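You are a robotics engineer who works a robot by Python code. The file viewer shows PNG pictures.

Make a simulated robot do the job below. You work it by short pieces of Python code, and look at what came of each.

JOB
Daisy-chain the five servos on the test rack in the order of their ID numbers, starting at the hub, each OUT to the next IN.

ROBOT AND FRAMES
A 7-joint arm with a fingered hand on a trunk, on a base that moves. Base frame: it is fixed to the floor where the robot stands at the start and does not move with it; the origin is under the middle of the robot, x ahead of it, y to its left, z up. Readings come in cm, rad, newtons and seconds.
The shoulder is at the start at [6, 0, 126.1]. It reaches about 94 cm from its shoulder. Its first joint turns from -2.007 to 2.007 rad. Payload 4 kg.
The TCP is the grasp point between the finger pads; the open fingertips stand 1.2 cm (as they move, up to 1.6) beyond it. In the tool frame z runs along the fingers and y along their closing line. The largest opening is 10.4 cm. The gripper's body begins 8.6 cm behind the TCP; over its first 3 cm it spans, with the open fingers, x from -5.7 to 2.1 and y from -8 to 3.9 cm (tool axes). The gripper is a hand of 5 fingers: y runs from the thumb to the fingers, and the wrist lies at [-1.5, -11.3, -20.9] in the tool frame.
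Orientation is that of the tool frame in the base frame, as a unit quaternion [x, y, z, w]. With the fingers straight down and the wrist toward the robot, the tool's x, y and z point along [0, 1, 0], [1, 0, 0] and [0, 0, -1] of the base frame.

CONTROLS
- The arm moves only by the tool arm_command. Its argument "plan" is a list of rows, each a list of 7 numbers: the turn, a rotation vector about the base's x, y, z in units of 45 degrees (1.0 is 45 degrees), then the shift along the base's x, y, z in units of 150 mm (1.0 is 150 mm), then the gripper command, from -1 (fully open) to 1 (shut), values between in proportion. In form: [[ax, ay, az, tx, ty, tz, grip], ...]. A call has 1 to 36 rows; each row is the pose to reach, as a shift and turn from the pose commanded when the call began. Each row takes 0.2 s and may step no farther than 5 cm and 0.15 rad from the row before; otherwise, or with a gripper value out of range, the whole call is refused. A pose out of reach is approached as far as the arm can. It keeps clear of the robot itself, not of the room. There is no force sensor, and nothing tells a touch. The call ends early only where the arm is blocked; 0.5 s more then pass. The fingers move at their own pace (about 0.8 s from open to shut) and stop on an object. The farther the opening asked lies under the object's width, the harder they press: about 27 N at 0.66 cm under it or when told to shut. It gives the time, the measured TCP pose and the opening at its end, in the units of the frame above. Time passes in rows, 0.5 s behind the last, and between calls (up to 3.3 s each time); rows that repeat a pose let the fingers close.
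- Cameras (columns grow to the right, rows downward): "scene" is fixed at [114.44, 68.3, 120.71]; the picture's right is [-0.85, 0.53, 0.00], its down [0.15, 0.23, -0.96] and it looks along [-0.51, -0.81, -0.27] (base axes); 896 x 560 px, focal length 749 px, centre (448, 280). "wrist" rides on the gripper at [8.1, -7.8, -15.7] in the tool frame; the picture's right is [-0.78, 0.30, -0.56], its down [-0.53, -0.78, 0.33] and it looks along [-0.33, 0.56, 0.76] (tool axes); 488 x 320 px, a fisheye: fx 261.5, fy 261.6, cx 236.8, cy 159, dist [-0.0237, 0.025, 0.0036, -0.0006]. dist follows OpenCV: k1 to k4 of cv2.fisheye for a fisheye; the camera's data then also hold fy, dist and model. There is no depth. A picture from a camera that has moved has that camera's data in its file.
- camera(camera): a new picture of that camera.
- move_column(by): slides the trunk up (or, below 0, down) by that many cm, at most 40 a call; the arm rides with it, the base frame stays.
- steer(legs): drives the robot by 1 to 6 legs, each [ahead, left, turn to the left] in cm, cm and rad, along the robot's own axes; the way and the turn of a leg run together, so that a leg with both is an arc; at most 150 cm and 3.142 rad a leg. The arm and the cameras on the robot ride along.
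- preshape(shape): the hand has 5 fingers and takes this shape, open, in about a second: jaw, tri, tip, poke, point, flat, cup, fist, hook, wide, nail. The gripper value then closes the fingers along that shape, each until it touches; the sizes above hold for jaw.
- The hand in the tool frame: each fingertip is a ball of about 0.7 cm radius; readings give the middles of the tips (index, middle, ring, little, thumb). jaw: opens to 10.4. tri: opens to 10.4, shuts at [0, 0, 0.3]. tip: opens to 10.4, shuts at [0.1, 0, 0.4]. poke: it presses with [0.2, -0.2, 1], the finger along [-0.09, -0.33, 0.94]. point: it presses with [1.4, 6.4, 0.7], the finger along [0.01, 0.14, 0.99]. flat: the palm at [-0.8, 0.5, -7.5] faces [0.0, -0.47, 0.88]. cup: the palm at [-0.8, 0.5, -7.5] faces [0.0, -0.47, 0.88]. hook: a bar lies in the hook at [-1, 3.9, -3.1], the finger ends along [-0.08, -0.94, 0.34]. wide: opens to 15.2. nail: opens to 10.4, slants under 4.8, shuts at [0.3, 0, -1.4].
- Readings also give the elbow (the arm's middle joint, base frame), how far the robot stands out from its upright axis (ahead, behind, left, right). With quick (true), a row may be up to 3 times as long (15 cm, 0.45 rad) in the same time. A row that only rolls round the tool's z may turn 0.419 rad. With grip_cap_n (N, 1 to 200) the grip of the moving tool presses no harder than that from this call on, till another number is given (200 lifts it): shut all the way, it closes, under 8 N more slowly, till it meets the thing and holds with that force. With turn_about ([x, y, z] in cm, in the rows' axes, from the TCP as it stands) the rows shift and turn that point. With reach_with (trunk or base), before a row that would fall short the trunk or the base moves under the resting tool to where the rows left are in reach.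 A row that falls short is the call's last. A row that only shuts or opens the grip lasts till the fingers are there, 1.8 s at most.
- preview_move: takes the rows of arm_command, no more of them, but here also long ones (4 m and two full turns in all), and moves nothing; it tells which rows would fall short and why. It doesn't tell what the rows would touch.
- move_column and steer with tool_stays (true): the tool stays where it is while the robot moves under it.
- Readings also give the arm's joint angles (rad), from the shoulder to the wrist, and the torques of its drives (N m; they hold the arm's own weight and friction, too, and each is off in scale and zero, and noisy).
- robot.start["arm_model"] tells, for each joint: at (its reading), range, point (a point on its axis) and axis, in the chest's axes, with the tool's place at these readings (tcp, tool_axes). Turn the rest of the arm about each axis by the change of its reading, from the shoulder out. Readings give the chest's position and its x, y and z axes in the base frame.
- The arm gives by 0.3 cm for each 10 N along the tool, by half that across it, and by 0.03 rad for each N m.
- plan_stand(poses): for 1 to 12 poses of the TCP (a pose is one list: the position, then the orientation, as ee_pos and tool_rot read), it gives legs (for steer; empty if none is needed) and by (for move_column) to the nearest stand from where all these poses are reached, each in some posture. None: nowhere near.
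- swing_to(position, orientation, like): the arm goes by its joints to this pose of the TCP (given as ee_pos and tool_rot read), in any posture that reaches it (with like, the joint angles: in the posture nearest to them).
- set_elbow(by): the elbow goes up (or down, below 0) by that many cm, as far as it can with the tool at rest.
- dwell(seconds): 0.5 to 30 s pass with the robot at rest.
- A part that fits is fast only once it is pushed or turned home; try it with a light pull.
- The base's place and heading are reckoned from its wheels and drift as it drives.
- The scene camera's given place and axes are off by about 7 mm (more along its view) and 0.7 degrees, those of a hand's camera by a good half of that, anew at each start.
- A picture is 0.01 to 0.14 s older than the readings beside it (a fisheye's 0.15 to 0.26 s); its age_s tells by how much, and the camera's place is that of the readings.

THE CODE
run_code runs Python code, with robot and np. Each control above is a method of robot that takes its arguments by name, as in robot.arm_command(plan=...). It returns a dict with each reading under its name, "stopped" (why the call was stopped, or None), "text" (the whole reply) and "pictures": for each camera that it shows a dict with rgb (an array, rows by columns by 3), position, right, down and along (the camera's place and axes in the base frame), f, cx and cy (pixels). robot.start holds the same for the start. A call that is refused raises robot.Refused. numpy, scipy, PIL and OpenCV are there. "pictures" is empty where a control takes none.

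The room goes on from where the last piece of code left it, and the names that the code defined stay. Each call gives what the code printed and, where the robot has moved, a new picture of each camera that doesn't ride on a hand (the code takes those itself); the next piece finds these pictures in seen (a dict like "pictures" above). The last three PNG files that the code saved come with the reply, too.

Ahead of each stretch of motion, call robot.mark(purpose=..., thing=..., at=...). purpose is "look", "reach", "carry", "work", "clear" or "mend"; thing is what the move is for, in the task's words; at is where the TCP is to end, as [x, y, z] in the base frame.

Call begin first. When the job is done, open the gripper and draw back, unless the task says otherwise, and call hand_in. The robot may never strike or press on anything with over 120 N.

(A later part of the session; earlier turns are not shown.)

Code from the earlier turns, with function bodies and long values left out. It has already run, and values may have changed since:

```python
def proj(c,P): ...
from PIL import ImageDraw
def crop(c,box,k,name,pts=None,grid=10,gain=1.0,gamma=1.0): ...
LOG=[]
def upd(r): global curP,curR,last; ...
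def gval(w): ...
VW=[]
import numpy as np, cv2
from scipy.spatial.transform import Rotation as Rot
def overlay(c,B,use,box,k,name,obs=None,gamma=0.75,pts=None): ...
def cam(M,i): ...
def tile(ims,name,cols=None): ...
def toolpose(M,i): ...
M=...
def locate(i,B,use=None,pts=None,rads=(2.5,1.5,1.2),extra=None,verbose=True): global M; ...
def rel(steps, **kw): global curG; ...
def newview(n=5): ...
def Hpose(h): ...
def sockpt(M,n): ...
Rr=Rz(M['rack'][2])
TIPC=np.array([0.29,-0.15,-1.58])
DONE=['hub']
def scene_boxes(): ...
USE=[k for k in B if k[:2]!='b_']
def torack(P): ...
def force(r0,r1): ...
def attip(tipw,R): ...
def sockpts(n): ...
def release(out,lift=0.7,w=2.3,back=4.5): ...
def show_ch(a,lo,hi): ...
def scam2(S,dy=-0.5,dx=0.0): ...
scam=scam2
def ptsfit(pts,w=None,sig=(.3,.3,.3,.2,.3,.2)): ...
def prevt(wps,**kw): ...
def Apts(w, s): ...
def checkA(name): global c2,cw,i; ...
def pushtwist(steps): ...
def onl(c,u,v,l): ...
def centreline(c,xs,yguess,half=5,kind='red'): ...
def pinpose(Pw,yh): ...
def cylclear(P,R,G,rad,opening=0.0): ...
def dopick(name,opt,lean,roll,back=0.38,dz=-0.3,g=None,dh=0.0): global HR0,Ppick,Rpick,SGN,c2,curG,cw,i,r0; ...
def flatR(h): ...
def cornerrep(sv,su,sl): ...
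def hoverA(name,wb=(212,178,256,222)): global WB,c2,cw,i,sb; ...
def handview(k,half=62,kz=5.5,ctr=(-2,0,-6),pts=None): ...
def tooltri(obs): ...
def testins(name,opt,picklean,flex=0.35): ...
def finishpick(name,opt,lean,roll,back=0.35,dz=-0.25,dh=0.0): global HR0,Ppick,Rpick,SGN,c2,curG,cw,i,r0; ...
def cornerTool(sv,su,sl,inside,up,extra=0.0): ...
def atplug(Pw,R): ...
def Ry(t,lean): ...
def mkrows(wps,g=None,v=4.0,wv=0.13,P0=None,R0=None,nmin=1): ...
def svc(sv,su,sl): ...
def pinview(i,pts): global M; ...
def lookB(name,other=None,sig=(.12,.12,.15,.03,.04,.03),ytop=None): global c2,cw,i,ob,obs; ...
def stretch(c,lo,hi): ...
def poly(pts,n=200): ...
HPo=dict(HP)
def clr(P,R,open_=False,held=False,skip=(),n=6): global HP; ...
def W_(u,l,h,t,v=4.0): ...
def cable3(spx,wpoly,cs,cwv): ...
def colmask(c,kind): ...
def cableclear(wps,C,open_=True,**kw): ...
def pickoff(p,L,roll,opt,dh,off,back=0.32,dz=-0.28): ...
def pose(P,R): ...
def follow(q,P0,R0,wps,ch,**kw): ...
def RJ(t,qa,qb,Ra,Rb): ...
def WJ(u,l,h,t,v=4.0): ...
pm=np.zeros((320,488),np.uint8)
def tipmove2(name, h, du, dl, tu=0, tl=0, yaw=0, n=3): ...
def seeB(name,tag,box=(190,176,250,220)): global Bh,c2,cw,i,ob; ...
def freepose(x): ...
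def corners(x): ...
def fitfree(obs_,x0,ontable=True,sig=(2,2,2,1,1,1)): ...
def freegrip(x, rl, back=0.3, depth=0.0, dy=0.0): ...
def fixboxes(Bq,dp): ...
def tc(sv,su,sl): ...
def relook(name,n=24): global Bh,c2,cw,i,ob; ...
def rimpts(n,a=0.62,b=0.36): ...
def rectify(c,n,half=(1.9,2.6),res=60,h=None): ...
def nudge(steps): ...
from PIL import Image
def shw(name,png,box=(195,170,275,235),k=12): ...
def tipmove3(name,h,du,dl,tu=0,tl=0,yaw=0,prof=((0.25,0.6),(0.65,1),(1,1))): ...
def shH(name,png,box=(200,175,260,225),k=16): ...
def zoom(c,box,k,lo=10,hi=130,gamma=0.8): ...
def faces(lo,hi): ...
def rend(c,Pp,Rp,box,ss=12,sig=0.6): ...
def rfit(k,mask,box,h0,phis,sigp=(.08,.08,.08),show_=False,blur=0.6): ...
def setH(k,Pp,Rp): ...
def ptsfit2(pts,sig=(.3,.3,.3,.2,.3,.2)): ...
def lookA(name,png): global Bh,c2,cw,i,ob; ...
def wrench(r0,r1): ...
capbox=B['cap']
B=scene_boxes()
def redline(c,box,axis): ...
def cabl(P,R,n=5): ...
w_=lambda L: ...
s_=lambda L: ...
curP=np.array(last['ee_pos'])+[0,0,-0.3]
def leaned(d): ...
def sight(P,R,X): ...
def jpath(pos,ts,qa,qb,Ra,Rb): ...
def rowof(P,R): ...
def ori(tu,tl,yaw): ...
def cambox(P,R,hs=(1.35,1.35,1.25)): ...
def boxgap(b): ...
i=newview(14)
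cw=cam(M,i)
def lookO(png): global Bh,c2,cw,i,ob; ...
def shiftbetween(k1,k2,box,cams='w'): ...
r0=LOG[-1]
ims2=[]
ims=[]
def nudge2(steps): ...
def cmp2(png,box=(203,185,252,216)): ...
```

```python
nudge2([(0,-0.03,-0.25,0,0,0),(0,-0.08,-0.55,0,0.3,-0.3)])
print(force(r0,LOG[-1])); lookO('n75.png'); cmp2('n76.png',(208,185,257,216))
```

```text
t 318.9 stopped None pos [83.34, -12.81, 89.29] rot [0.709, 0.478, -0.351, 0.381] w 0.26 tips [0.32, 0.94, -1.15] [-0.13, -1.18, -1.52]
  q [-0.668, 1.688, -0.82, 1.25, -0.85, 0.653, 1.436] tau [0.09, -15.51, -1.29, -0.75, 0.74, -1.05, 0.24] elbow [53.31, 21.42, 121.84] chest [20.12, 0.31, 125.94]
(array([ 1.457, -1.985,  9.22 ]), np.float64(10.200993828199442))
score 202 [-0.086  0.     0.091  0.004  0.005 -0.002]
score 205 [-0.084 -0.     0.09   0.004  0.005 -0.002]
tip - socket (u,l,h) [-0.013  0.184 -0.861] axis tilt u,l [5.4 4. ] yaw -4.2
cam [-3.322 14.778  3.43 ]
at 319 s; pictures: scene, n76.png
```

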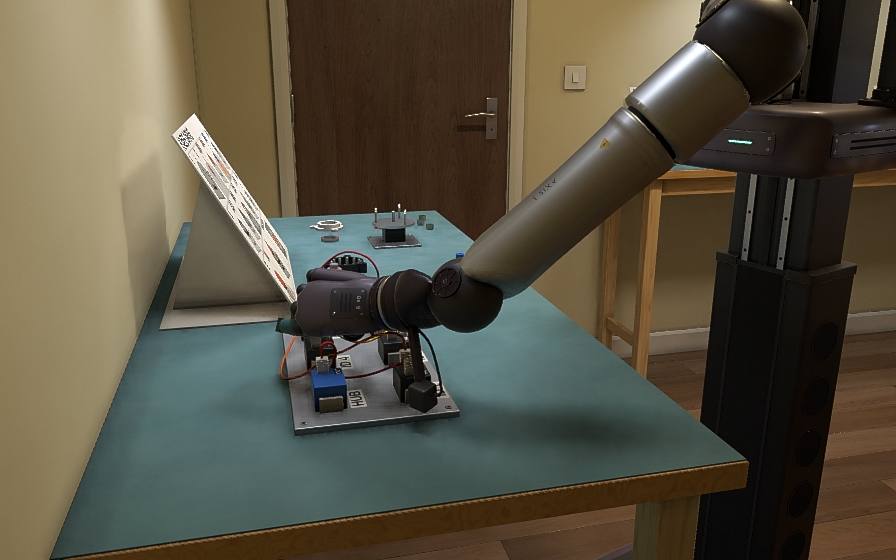

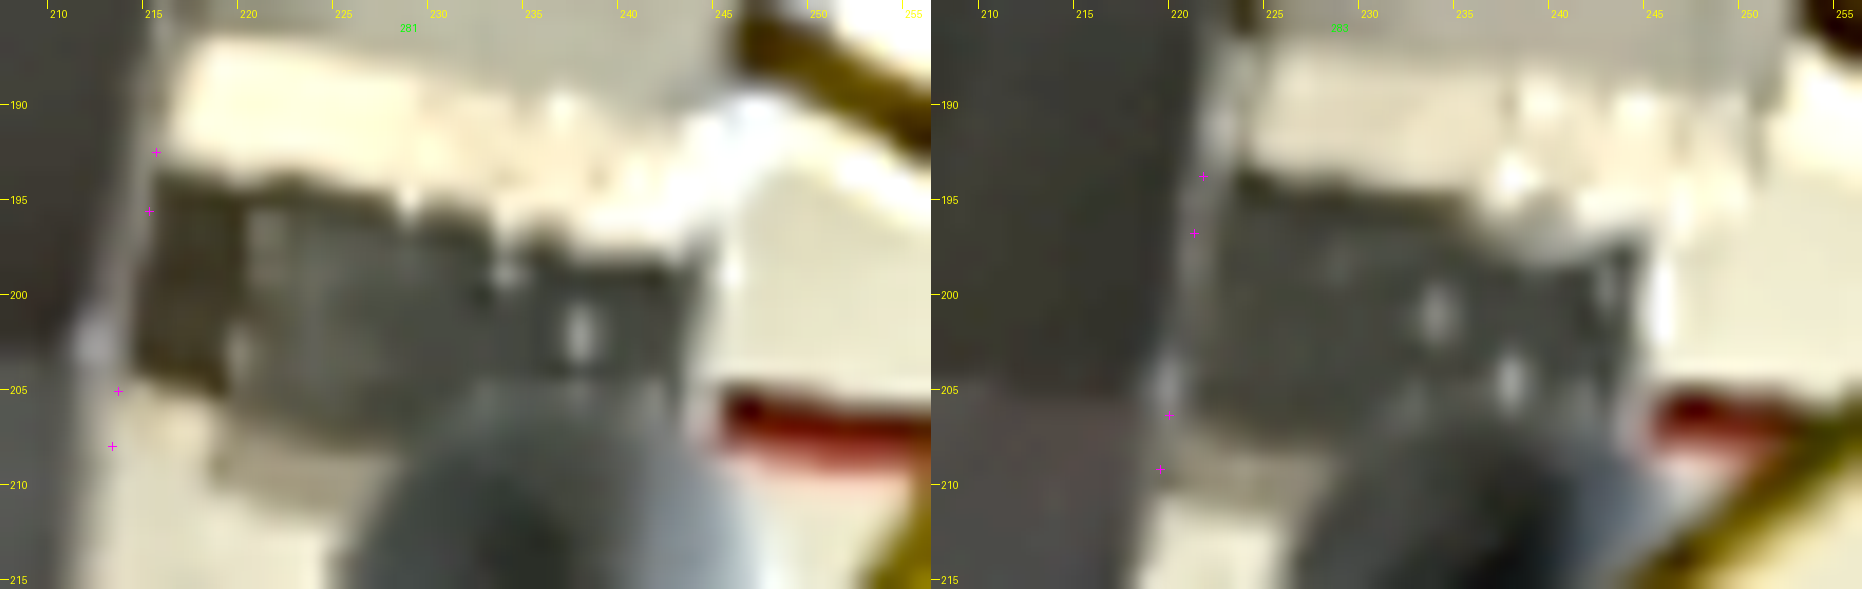

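```python
tile([overlay(stretch(cw,8,140),B,['s4','b_4in'],(212,160,262,218),17,None,gamma=0.8),crop(stretch(cw,8,140),(212,160,262,218),17,None,gamma=0.8,grid=5)],'n77.png')
Image.fromarray(np.clip((cw['rgb']/255.)**0.7*255,0,255).astype(np.uint8)).resize((1464,960),Image.LANCZOS).save('n78.png')
# top height of each seated plug in the scene picture taken with the hand away
cq=scam(VW[259]['S']); cq0=scam(VW[240]['S'])
ims=[]
for n in ('hub','1in','1out','2in','2out','3in','3out','4in','5in'):
    a=proj(cq,[sockpt(M,n)+[0,0,0.8]])[0]; ims.append(overlay(cq,B,['b_'+n],(int(a[0]-9),int(a[1]-12),int(a[0]+10),int(a[1]+12)),20,None,gamma=0.8))
tile(ims,'n79.png',cols=5)
```

```text
at 319 s; pictures: n77.png, n78.png, n79.png
```

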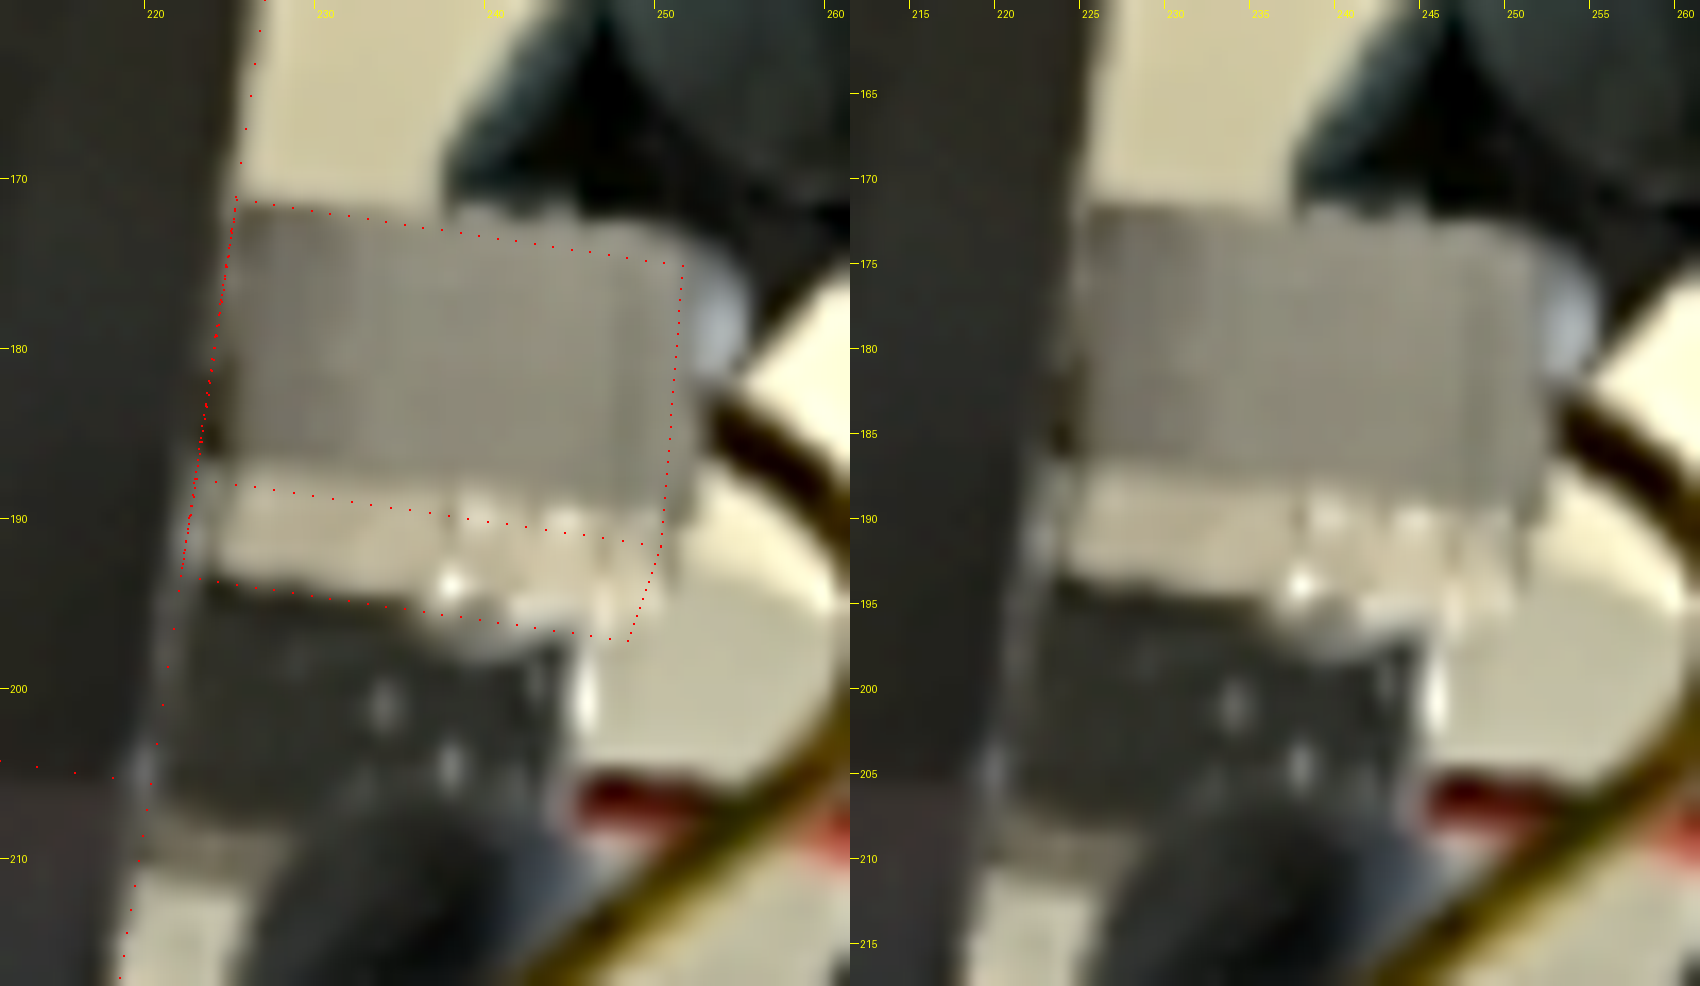

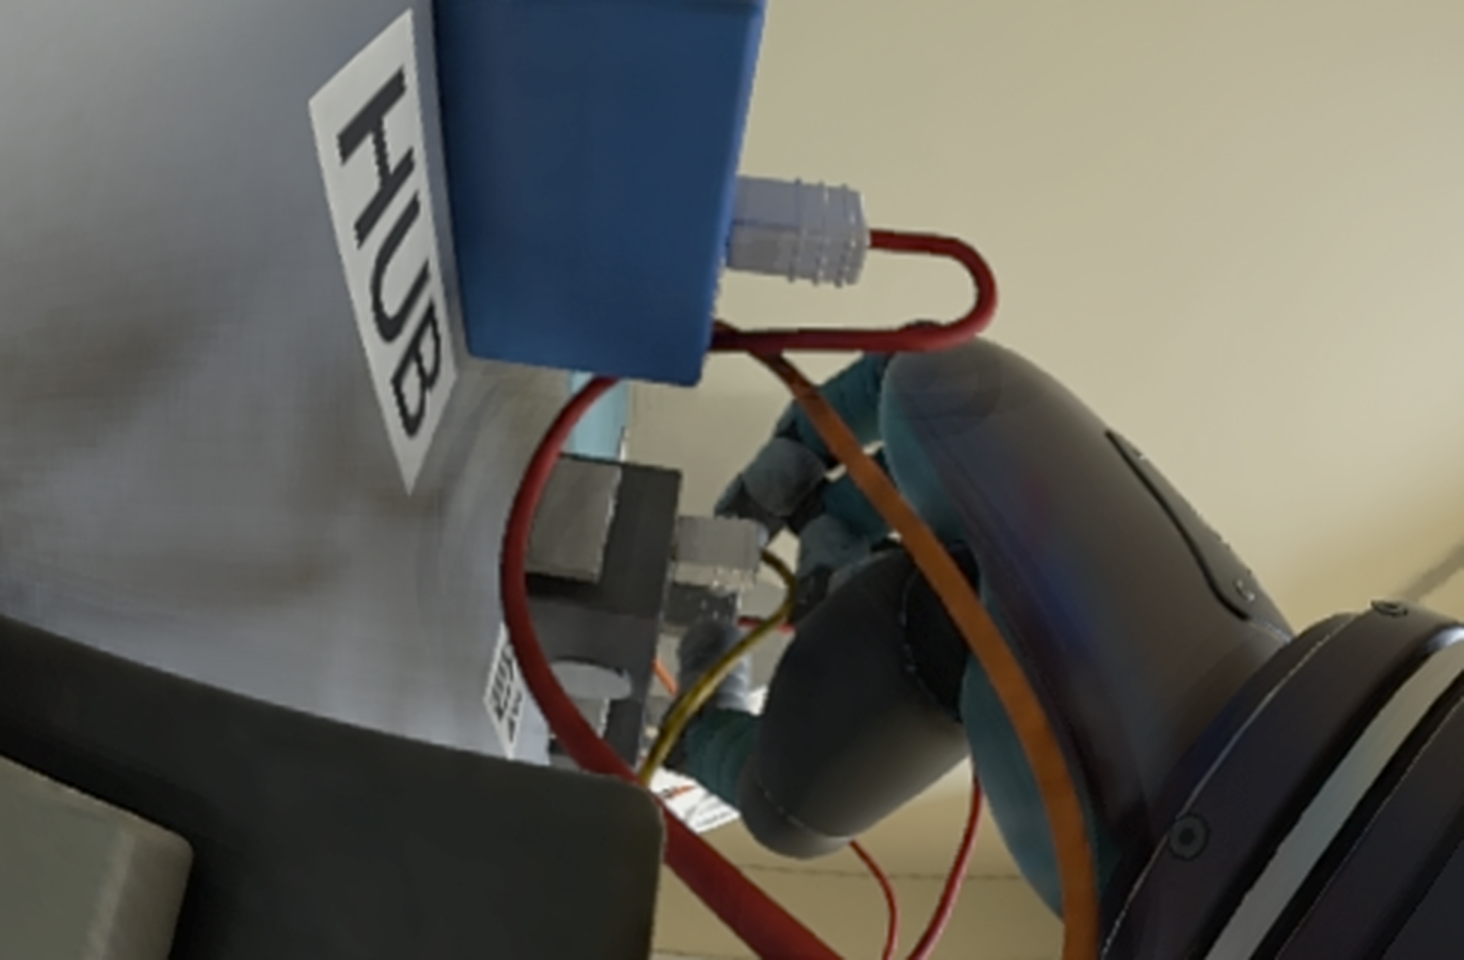

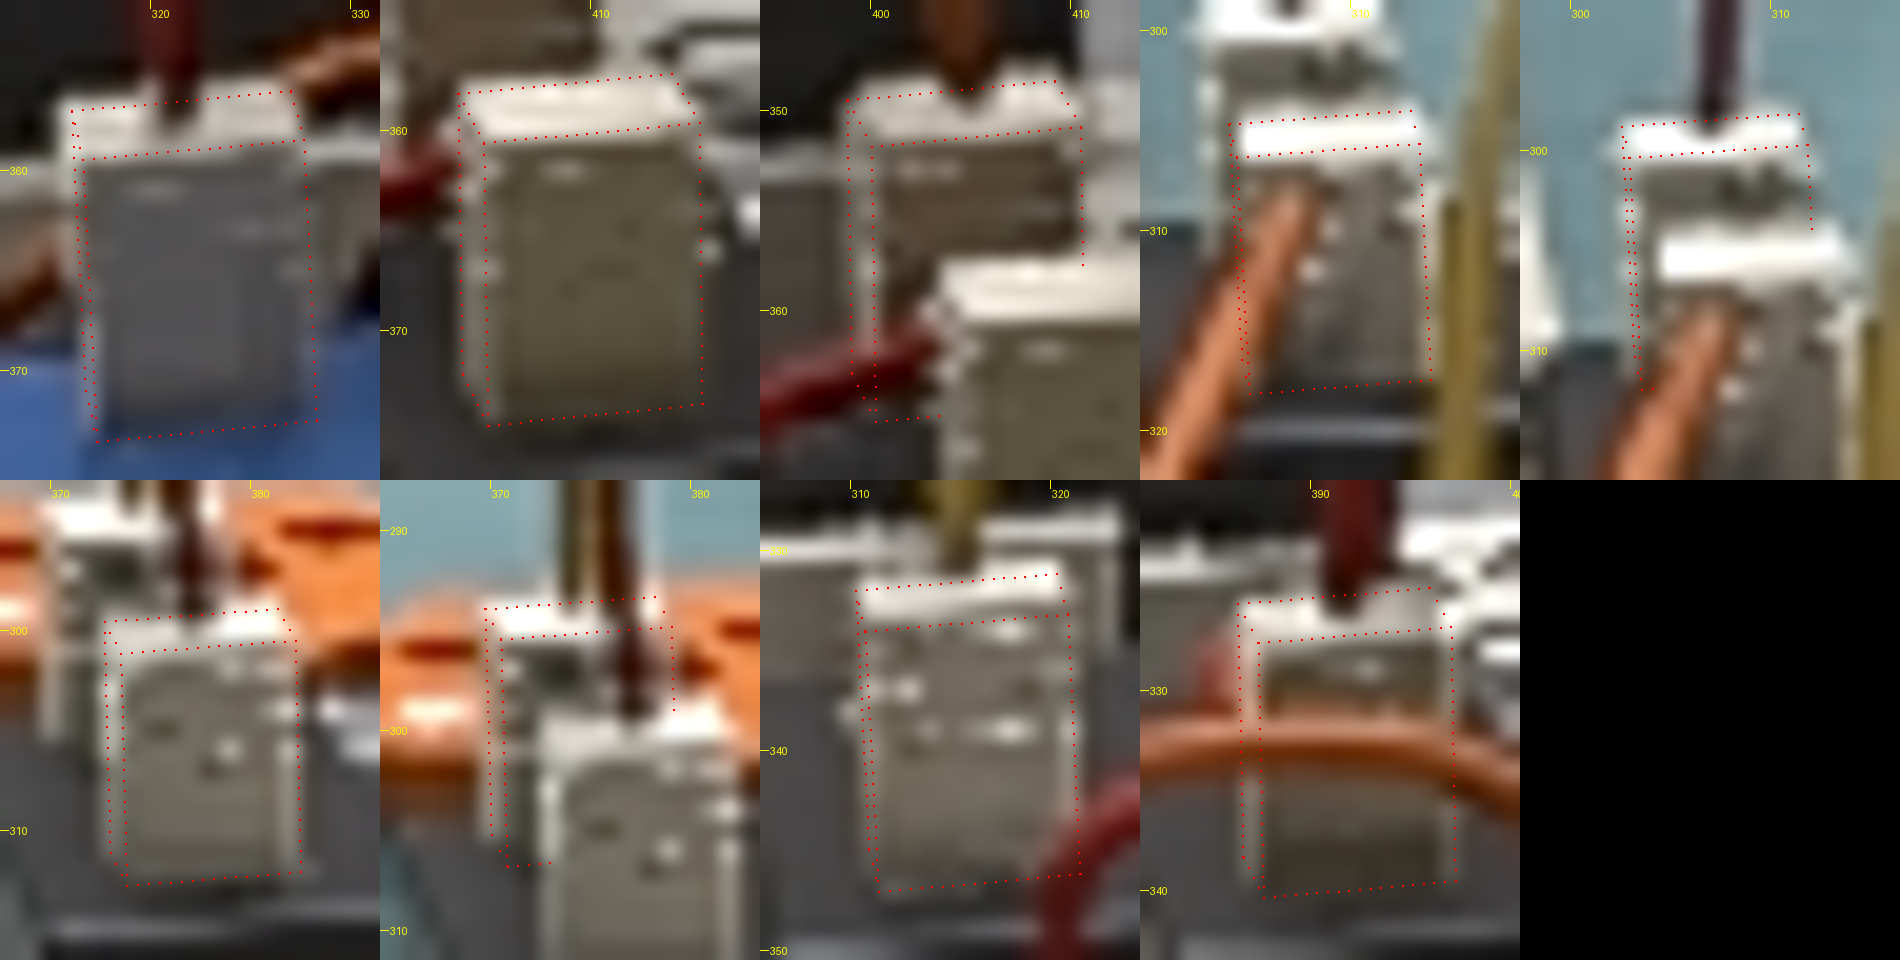

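```python
ims=[]
for k in (i,i-2,233,215):
    c=cam(M,k); a=proj(c,[sockpt(M,'hub')+[0,0,0.6]])[0]; bx=(int(a[0]-32),int(a[1]-28),int(a[0]+38),int(a[1]+28))
    im=overlay(stretch(c,8,150),B,['b_hub'],bx,9,None,gamma=0.8); ImageDraw.Draw(im).text((300,22),'%d cam h %.2f'%(k,torack(c['position'])[2]),fill=(0,255,0)); ims.append(im)
tile(ims,'n80.png',cols=2)
ims=[]
for n in ('1out','1in'):
    cand=[]
    for k in range(100,len(VW)):
        if 'v%d'%k not in M: continue
        c=cam(M,k); d=sockpt(M,n)-np.array(c['position']); dist=np.linalg.norm(d); p=proj(c,[sockpt(M,n)])[0]
        if 15<p[0]<470 and 15<p[1]<305 and d@np.array(c['along'])>0.3*dist: cand.append((round(dist,1),k,round(float(np.degrees(np.arcsin(-d[2]/dist)))),p.round().tolist()))
    print(n,sorted(cand)[:40])
```

```text
1out [(np.float64(5.0), 270, 18, [119.0, 294.0]), (np.float64(5.0), 272, 15, [130.0, 305.0]), (np.float64(5.1), 271, 17, [120.0, 304.0]), (np.float64(5.7), 268, 29, [67.0, 289.0]), (np.float64(5.7), 269, 29, [67.0, 299.0]), (np.float64(8.5), 183, 15, [98.0, 295.0]), (np.float64(8.5), 184, 15, [97.0, 294.0]), (np.float64(8.5), 185, 15, [97.0, 295.0]), (np.float64(19.3), 261, 41, [411.0, 231.0]), (np.float64(19.4), 260, 41, [409.0, 227.0]), (np.float64(19.5), 263, 39, [420.0, 232.0]), (np.float64(19.8), 262, 39, [418.0, 231.0]), (np.float64(19.8), 264, 39, [417.0, 228.0]), (np.float64(19.8), 265, 39, [417.0, 228.0]), (np.float64(20.4), 258, 46, [391.0, 250.0]), (np.float64(20.4), 259, 46, [390.0, 253.0]), (np.float64(20.9), 256, 53, [134.0, 181.0]), (np.float64(21.1), 257, 53, [136.0, 183.0]), (np.float64(21.4), 254, 52, [138.0, 185.0]), (np.float64(21.5), 136, 37, [455.0, 279.0]), (np.float64(21.5), 137, 37, [455.0, 279.0]), (np.float64(21.6), 255, 52, [139.0, 187.0]), (np.float64(21.8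), 178, 35, [355.0, 131.0]), (np.float64(21.9), 176, 36, [351.0, 132.0]), (np.float64(21.9), 177, 35, [356.0, 129.0]), (np.float64(22.0), 175, 35, [352.0, 129.0]), (np.float64(22.3), 180, 35, [353.0, 124.0]), (np.float64(22.4), 135, 37, [455.0, 260.0]), (np.float64(22.4), 179, 34, [354.0, 123.0]), (np.float64(22.4), 182, 35, [353.0, 125.0]), (np.float64(22.4), 248, 48, [142.0, 193.0]), (np.float64(22.4), 249, 48, [143.0, 194.0]), (np.float64(22.4), 250, 48, [142.0, 192.0]), (np.float64(22.4), 251, 48, [144.0, 194.0]), (np.float64(22.4), 252, 50, [142.0, 193.0]), (np.float64(22.4), 253, 50, [144.0, 193.0]), (np.float64(22.5), 134, 37, [456.0, 260.0]), (np.float64(22.6), 181, 34, [354.0, 124.0]), (np.float64(22.8), 246, 49, [147.0, 197.0]), (np.float64(22.8), 247, 50, [148.0, 198.0])]
1in [(np.float64(2.5), 277, 19, [109.0, 298.0]), (np.float64(2.6), 270, 35, [48.0, 241.0]), (np.float64(2.6), 275, 24, [87.0, 287.0]), (np.float64(2.6), 276, 20, [105.0, 291.0]), (np.float64(2.7), 271, 33, [52.0, 263.0]), (np.float64(2.7), 272, 30, [68.0, 265.0]), (np.float64(2.7), 273, 29, [68.0, 267.0]), (np.float64(2.7), 274, 26, [84.0, 281.0]), (np.float64(6.0), 185, 22, [66.0, 285.0]), (np.float64(6.1), 183, 21, [68.0, 285.0]), (np.float64(6.1), 184, 22, [66.0, 285.0]), (np.float64(20.2), 261, 38, [404.0, 198.0]), (np.float64(20.4), 260, 38, [402.0, 195.0]), (np.float64(20.4), 263, 37, [413.0, 200.0]), (np.float64(20.7), 262, 37, [410.0, 199.0]), (np.float64(20.8), 264, 37, [409.0, 197.0]), (np.float64(20.8), 265, 37, [409.0, 197.0]), (np.float64(21.3), 258, 44, [387.0, 219.0]), (np.float64(21.3), 259, 44, [386.0, 221.0]), (np.float64(22.3), 256, 49, [109.0, 174.0]), (np.float64(22.4), 257, 48, [110.0, 176.0]), (np.float64(22.8), 254, 48, [113.0, 179.0]), (np.float64(22.9), 178, 33, [339.0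, 108.0]), (np.float64(23.1), 176, 34, [335.0, 109.0]), (np.float64(23.1), 177, 33, [340.0, 107.0]), (np.float64(23.1), 255, 47, [115.0, 181.0]), (np.float64(23.2), 175, 33, [336.0, 107.0]), (np.float64(23.3), 180, 33, [335.0, 103.0]), (np.float64(23.4), 179, 33, [336.0, 101.0]), (np.float64(23.4), 182, 33, [335.0, 104.0]), (np.float64(23.5), 136, 34, [469.0, 260.0]), (np.float64(23.5), 137, 34, [469.0, 260.0]), (np.float64(23.6), 181, 32, [336.0, 102.0]), (np.float64(23.9), 250, 44, [119.0, 187.0]), (np.float64(23.9), 251, 44, [121.0, 188.0]), (np.float64(23.9), 252, 45, [119.0, 188.0]), (np.float64(23.9), 253, 46, [121.0, 188.0]), (np.float64(24.0), 248, 44, [120.0, 188.0]), (np.float64(24.0), 249, 44, [121.0, 189.0]), (np.float64(24.2), 246, 45, [124.0, 192.0])]
at 319 s; pictures: n80.png
```

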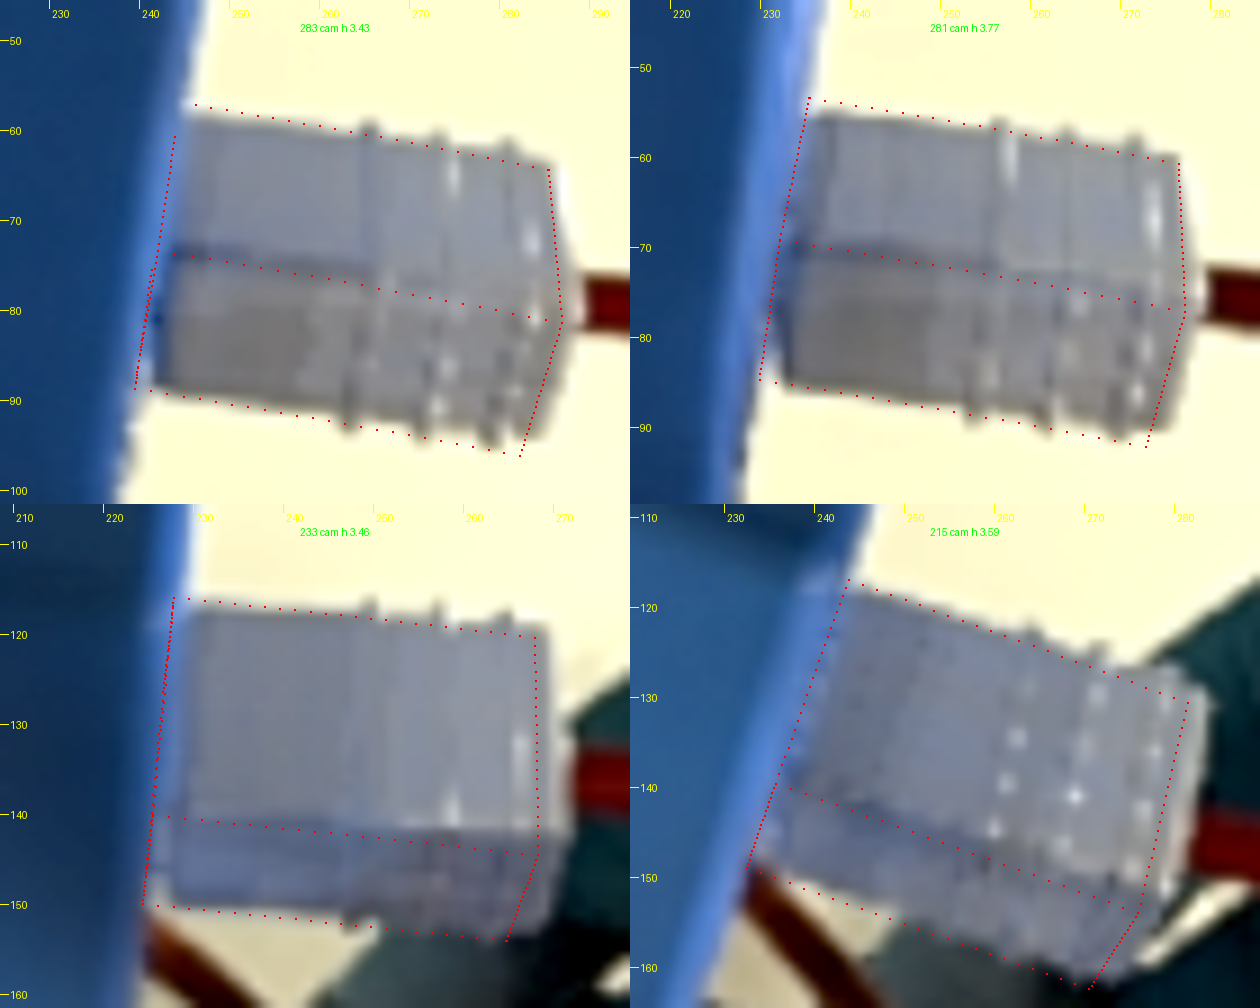

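```python
ims=[]
for k,bx in ((269,(0,190,190,320)),(271,(20,190,260,320)),(185,(30,230,180,320)),(277,(60,200,300,320))):
    c=cam(M,k); im=overlay(stretch(c,5,150),B,['b_1in','b_1out','s1'],bx,900/(bx[2]-bx[0]),None,gamma=0.7); ImageDraw.Draw(im).text((300,22),'%d cam h %.2f'%(k,torack(c['position'])[2]),fill=(0,255,0)); ims.append(im)
tile(ims,'n81.png',cols=2)
ims=[]
for k in (267,269,271,273,275,277,279,281,283):
    c=cam(M,k); a=proj(c,[sockpt(M,'4in')+[0,0,0.8]])[0]; bx=(int(a[0]-20),int(a[1]-18),int(a[0]+22),int(a[1]+18))
    im=overlay(stretch(c,8,150),B,['b_4in'],bx,9,None,gamma=0.8); ImageDraw.Draw(im).text((200,22),str(k),fill=(0,255,0)); ims.append(im)
tile(ims,'n82.png',cols=5)
```

```text
at 319 s; pictures: n81.png, n82.png
```

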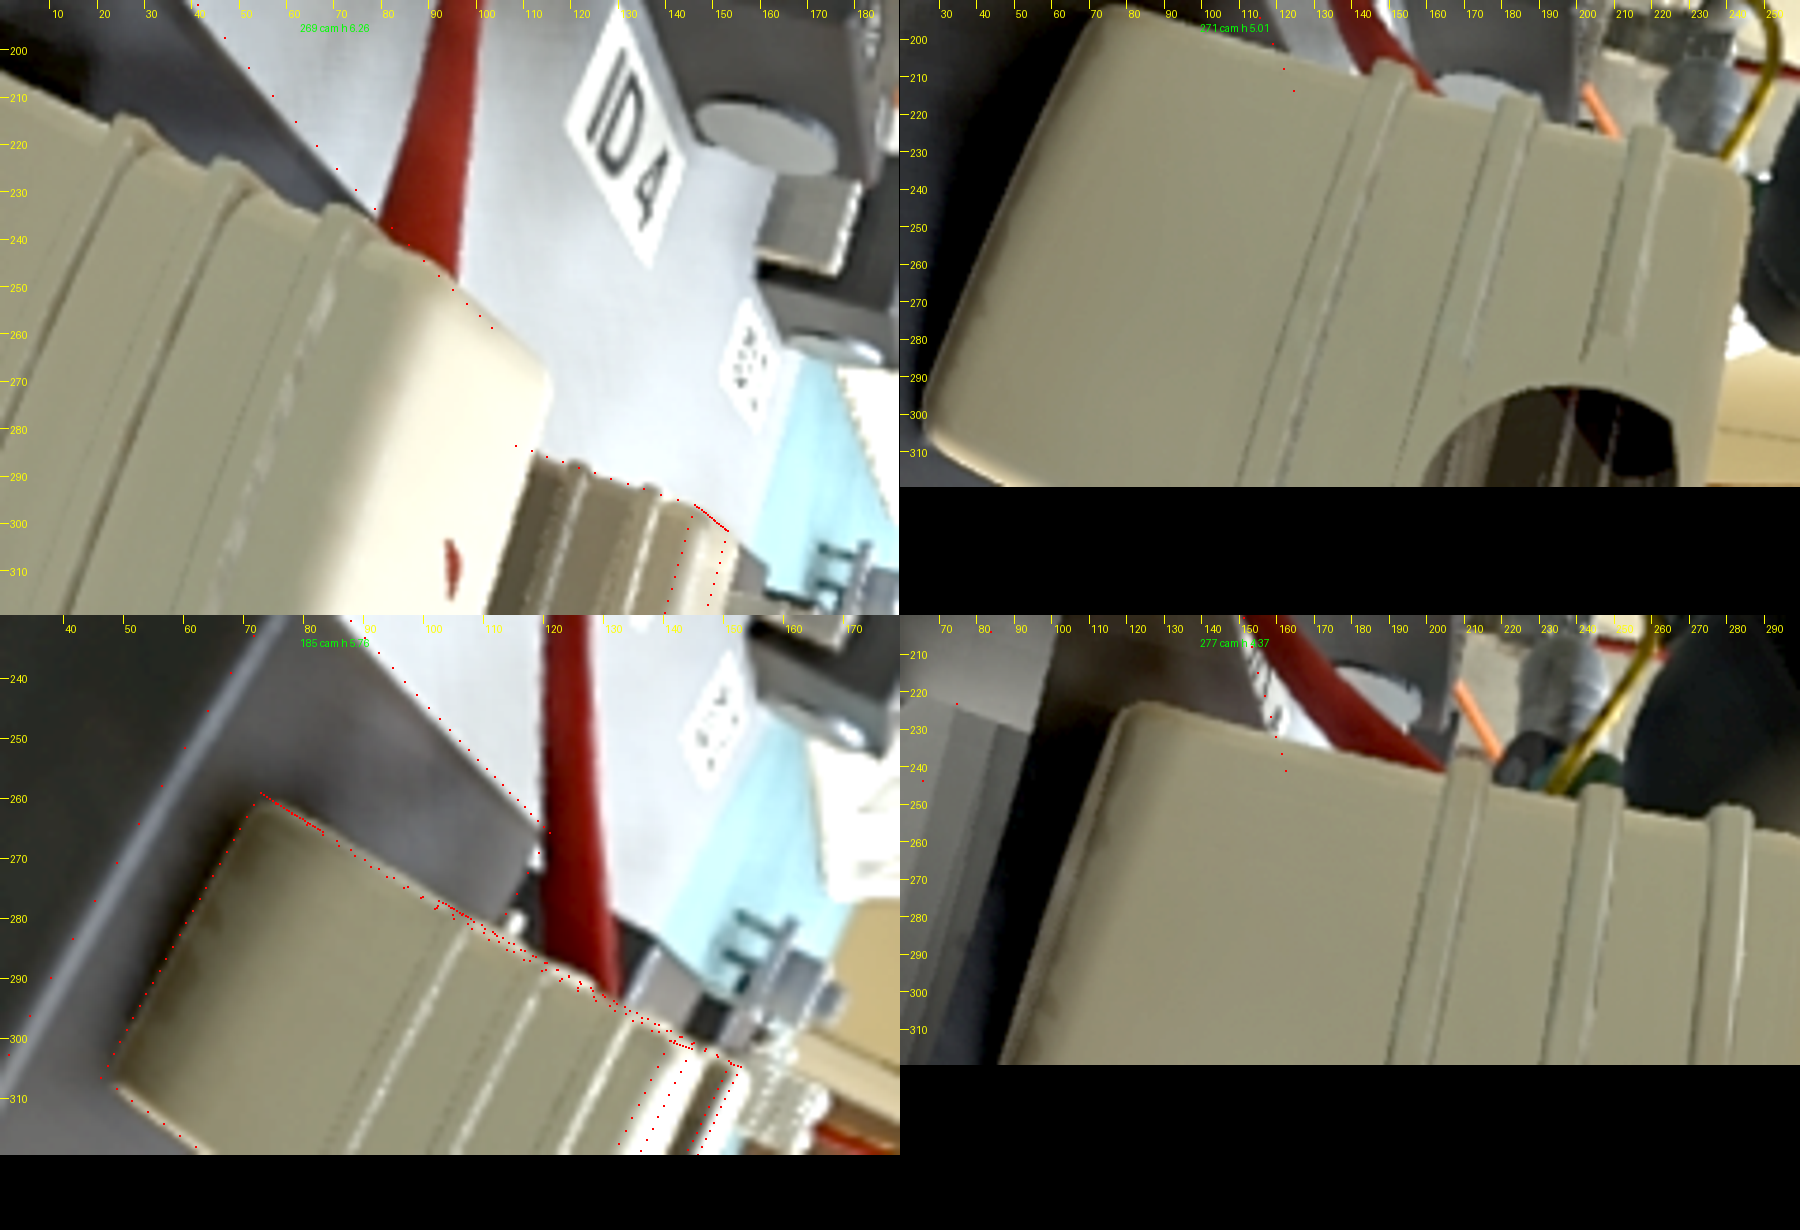

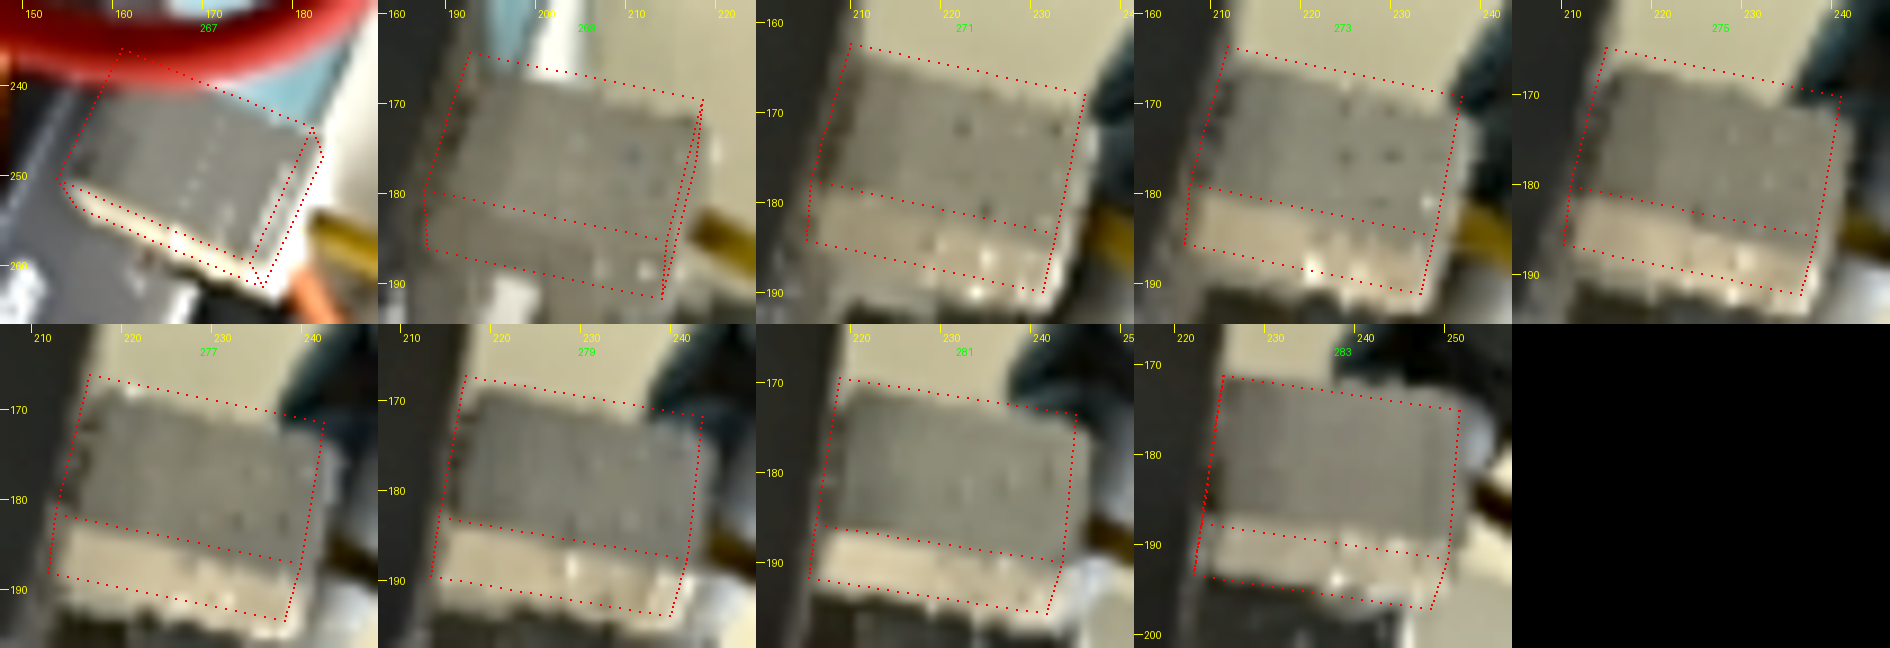

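```python
DONE.append('4out'); B=scene_boxes(); B['cap']=capbox
Pt,Rt=toolpose(M,i); ft=np.array(last['fingertips'])
print('y axis',(Rr.T@Rt[:,1]).round(2),'z',(Rr.T@Rt[:,2]).round(2))
print('idx',torack(Pt+Rt@ft[0]).round(2),'thumb',torack(Pt+Rt@ft[4]).round(2),'TIPC',torack(Pt+Rt@TIPC).round(2))
rvx=Rr@np.radians([2,5,0]); R4=Rot.from_rotvec(rvx).as_matrix()@Rt
pin=np.array([0.3,-0.1,-1.45]); P4=sockpt(M,'4in')+Rr@[0,0.1,1.2]-R4@pin
print('y axis',(Rr.T@R4[:,1]).round(2),'shift',Rr.T@(P4-Pt))
print(clr(P4,R4,open_=True,n=7)); print(clr(P4-[0,0,0.3],R4,skip=('idx','thumb'),n=5)); print(boxgap(cambox(P4-[0,0,0.3],R4)))
for k in ('idx','thumb','mdip','tip'): print(k,torack(P4+R4@HPo[k][0]).round(2))
```

```text
y axis [0.98 0.06 0.2 ] z [ 0.15 -0.88 -0.46]
idx [ 5.94 -0.88  4.64] thumb [ 3.75 -0.89  4.76] TIPC [ 4.81 -0.58  4.64]
y axis [0.99 0.05 0.12] shift [-0.016  2.09   0.087]
[('thumb', 0.3, 's4'), ('idx', 0.7, 'b_4in'), ('mdip', 0.9, 'b_4in'), ('cam', 1.9, 'plate'), ('tip', 1.9, 's4'), ('dip', 2.0, 's4'), ('imcp', 2.3, 'b_hub')]
[('mdip', 0.6, 'b_4in'), ('dip', 1.0, 's4'), ('tip', 1.3, 's4'), ('cam', 1.6, 'plate'), ('rdip', 2.1, 'b_4in')]
[(2.28, 'plate'), (3.18, 'k11'), (3.54, 's1')]
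idx [6.89 1.39 4.96]
thumb [3.   1.29 4.62]
mdip [4.41 2.36 6.67]
tip [0.39 2.41 4.94]
at 319 s; pictures: none, as the robot has not moved
```

```python
P4=sockpt(M,'4in')+Rr@[0,0.1,1.3]-R4@pin; d=P4-Pt+[0,0,0.38]
robot.mark(purpose='clear',thing='red cable plug in ID4 OUT',at=[float(x) for x in curP+[0,0,0.2]])
rel([([0,0,0.25],None,None),([0,0,0.3],None,gval(1.4)),([0,0,0.5],None,gval(2.4))])
robot.mark(purpose='reach',thing='yellow cable plug in ID4 IN, to press it fully home',at=[float(x) for x in P4])
d=d-[0,0,0.5]
rel([(d*0.45+[0,0,0.1],rvx*0.5,None),(d*0.9+[0,0,0.05],rvx,None),(d,rvx,None)])
r0=LOG[-1]
vp=M['v%d'%i].copy(); i=newview(2); i=newview(16); M['v%d'%i]=vp*0.5; ob=locate(i,B,USE+['b_hub'],extra=pm>0,rads=(4,3,2,1.5,1.2)); cw=cam(M,i)
Pt,Rt=toolpose(M,i); ft=np.array(last['fingertips']); print('idx',torack(Pt+Rt@ft[0]).round(2),'thumb',torack(Pt+Rt@ft[4]).round(2),'pin',torack(Pt+Rt@pin).round(2),'cam',torack(cw['position']))
tile([overlay(stretch(cw,8,140),B,['s4','b_4in','b_4out'],(200,165,275,240),12,None,gamma=0.8),crop(stretch(cw,8,140),(200,165,275,240),12,None,gamma=0.8,grid=5)],'n83.png')
Image.fromarray(np.clip((cw['rgb']/255.)**0.7*255,0,255).astype(np.uint8)).resize((1464,960),Image.LANCZOS).save('n84.png')
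```

```text
t 320.5 stopped None pos [83.28, -12.83, 89.4] rot [0.71, 0.478, -0.35, 0.38] w 2.76 tips [0.2, 1.93, -1.43] [0.21, -2.25, -1.46]
  q [-0.672, 1.682, -0.82, 1.26, -0.85, 0.649, 1.436] tau [-0.04, -18.81, -6.78, -0.54, -0.19, 0.76, 0.04] elbow [53.2, 21.82, 122.12] chest [20.22, 0.35, 125.85]
t 321.4 stopped None pos [84.11, -10.91, 89.49] rot [0.707, 0.501, -0.363, 0.342] w 2.47 tips [0.16, 1.92, -1.41] [0.31, -2.04, -1.58]
  q [-0.637, 1.607, -0.752, 1.232, -0.831, 0.658, 1.302] tau [0.22, -20.46, -6.22, -2.09, -0.31, 0.73, 0.0] elbow [54.22, 20.85, 124.63] chest [20.23, 0.35, 125.84]
view 285 n 480 rms 1.04 corr [-0.087  0.074 -0.041  0.003  0.001  0.001] tool [ 84.052 -10.865  89.38 ]
idx [6.84 1.34 5.08] thumb [2.9  1.38 4.56] pin [4.84 1.36 4.74] cam [-3.335 16.876  4.918]
at 321 s; pictures: scene, n83.png, n84.png
```

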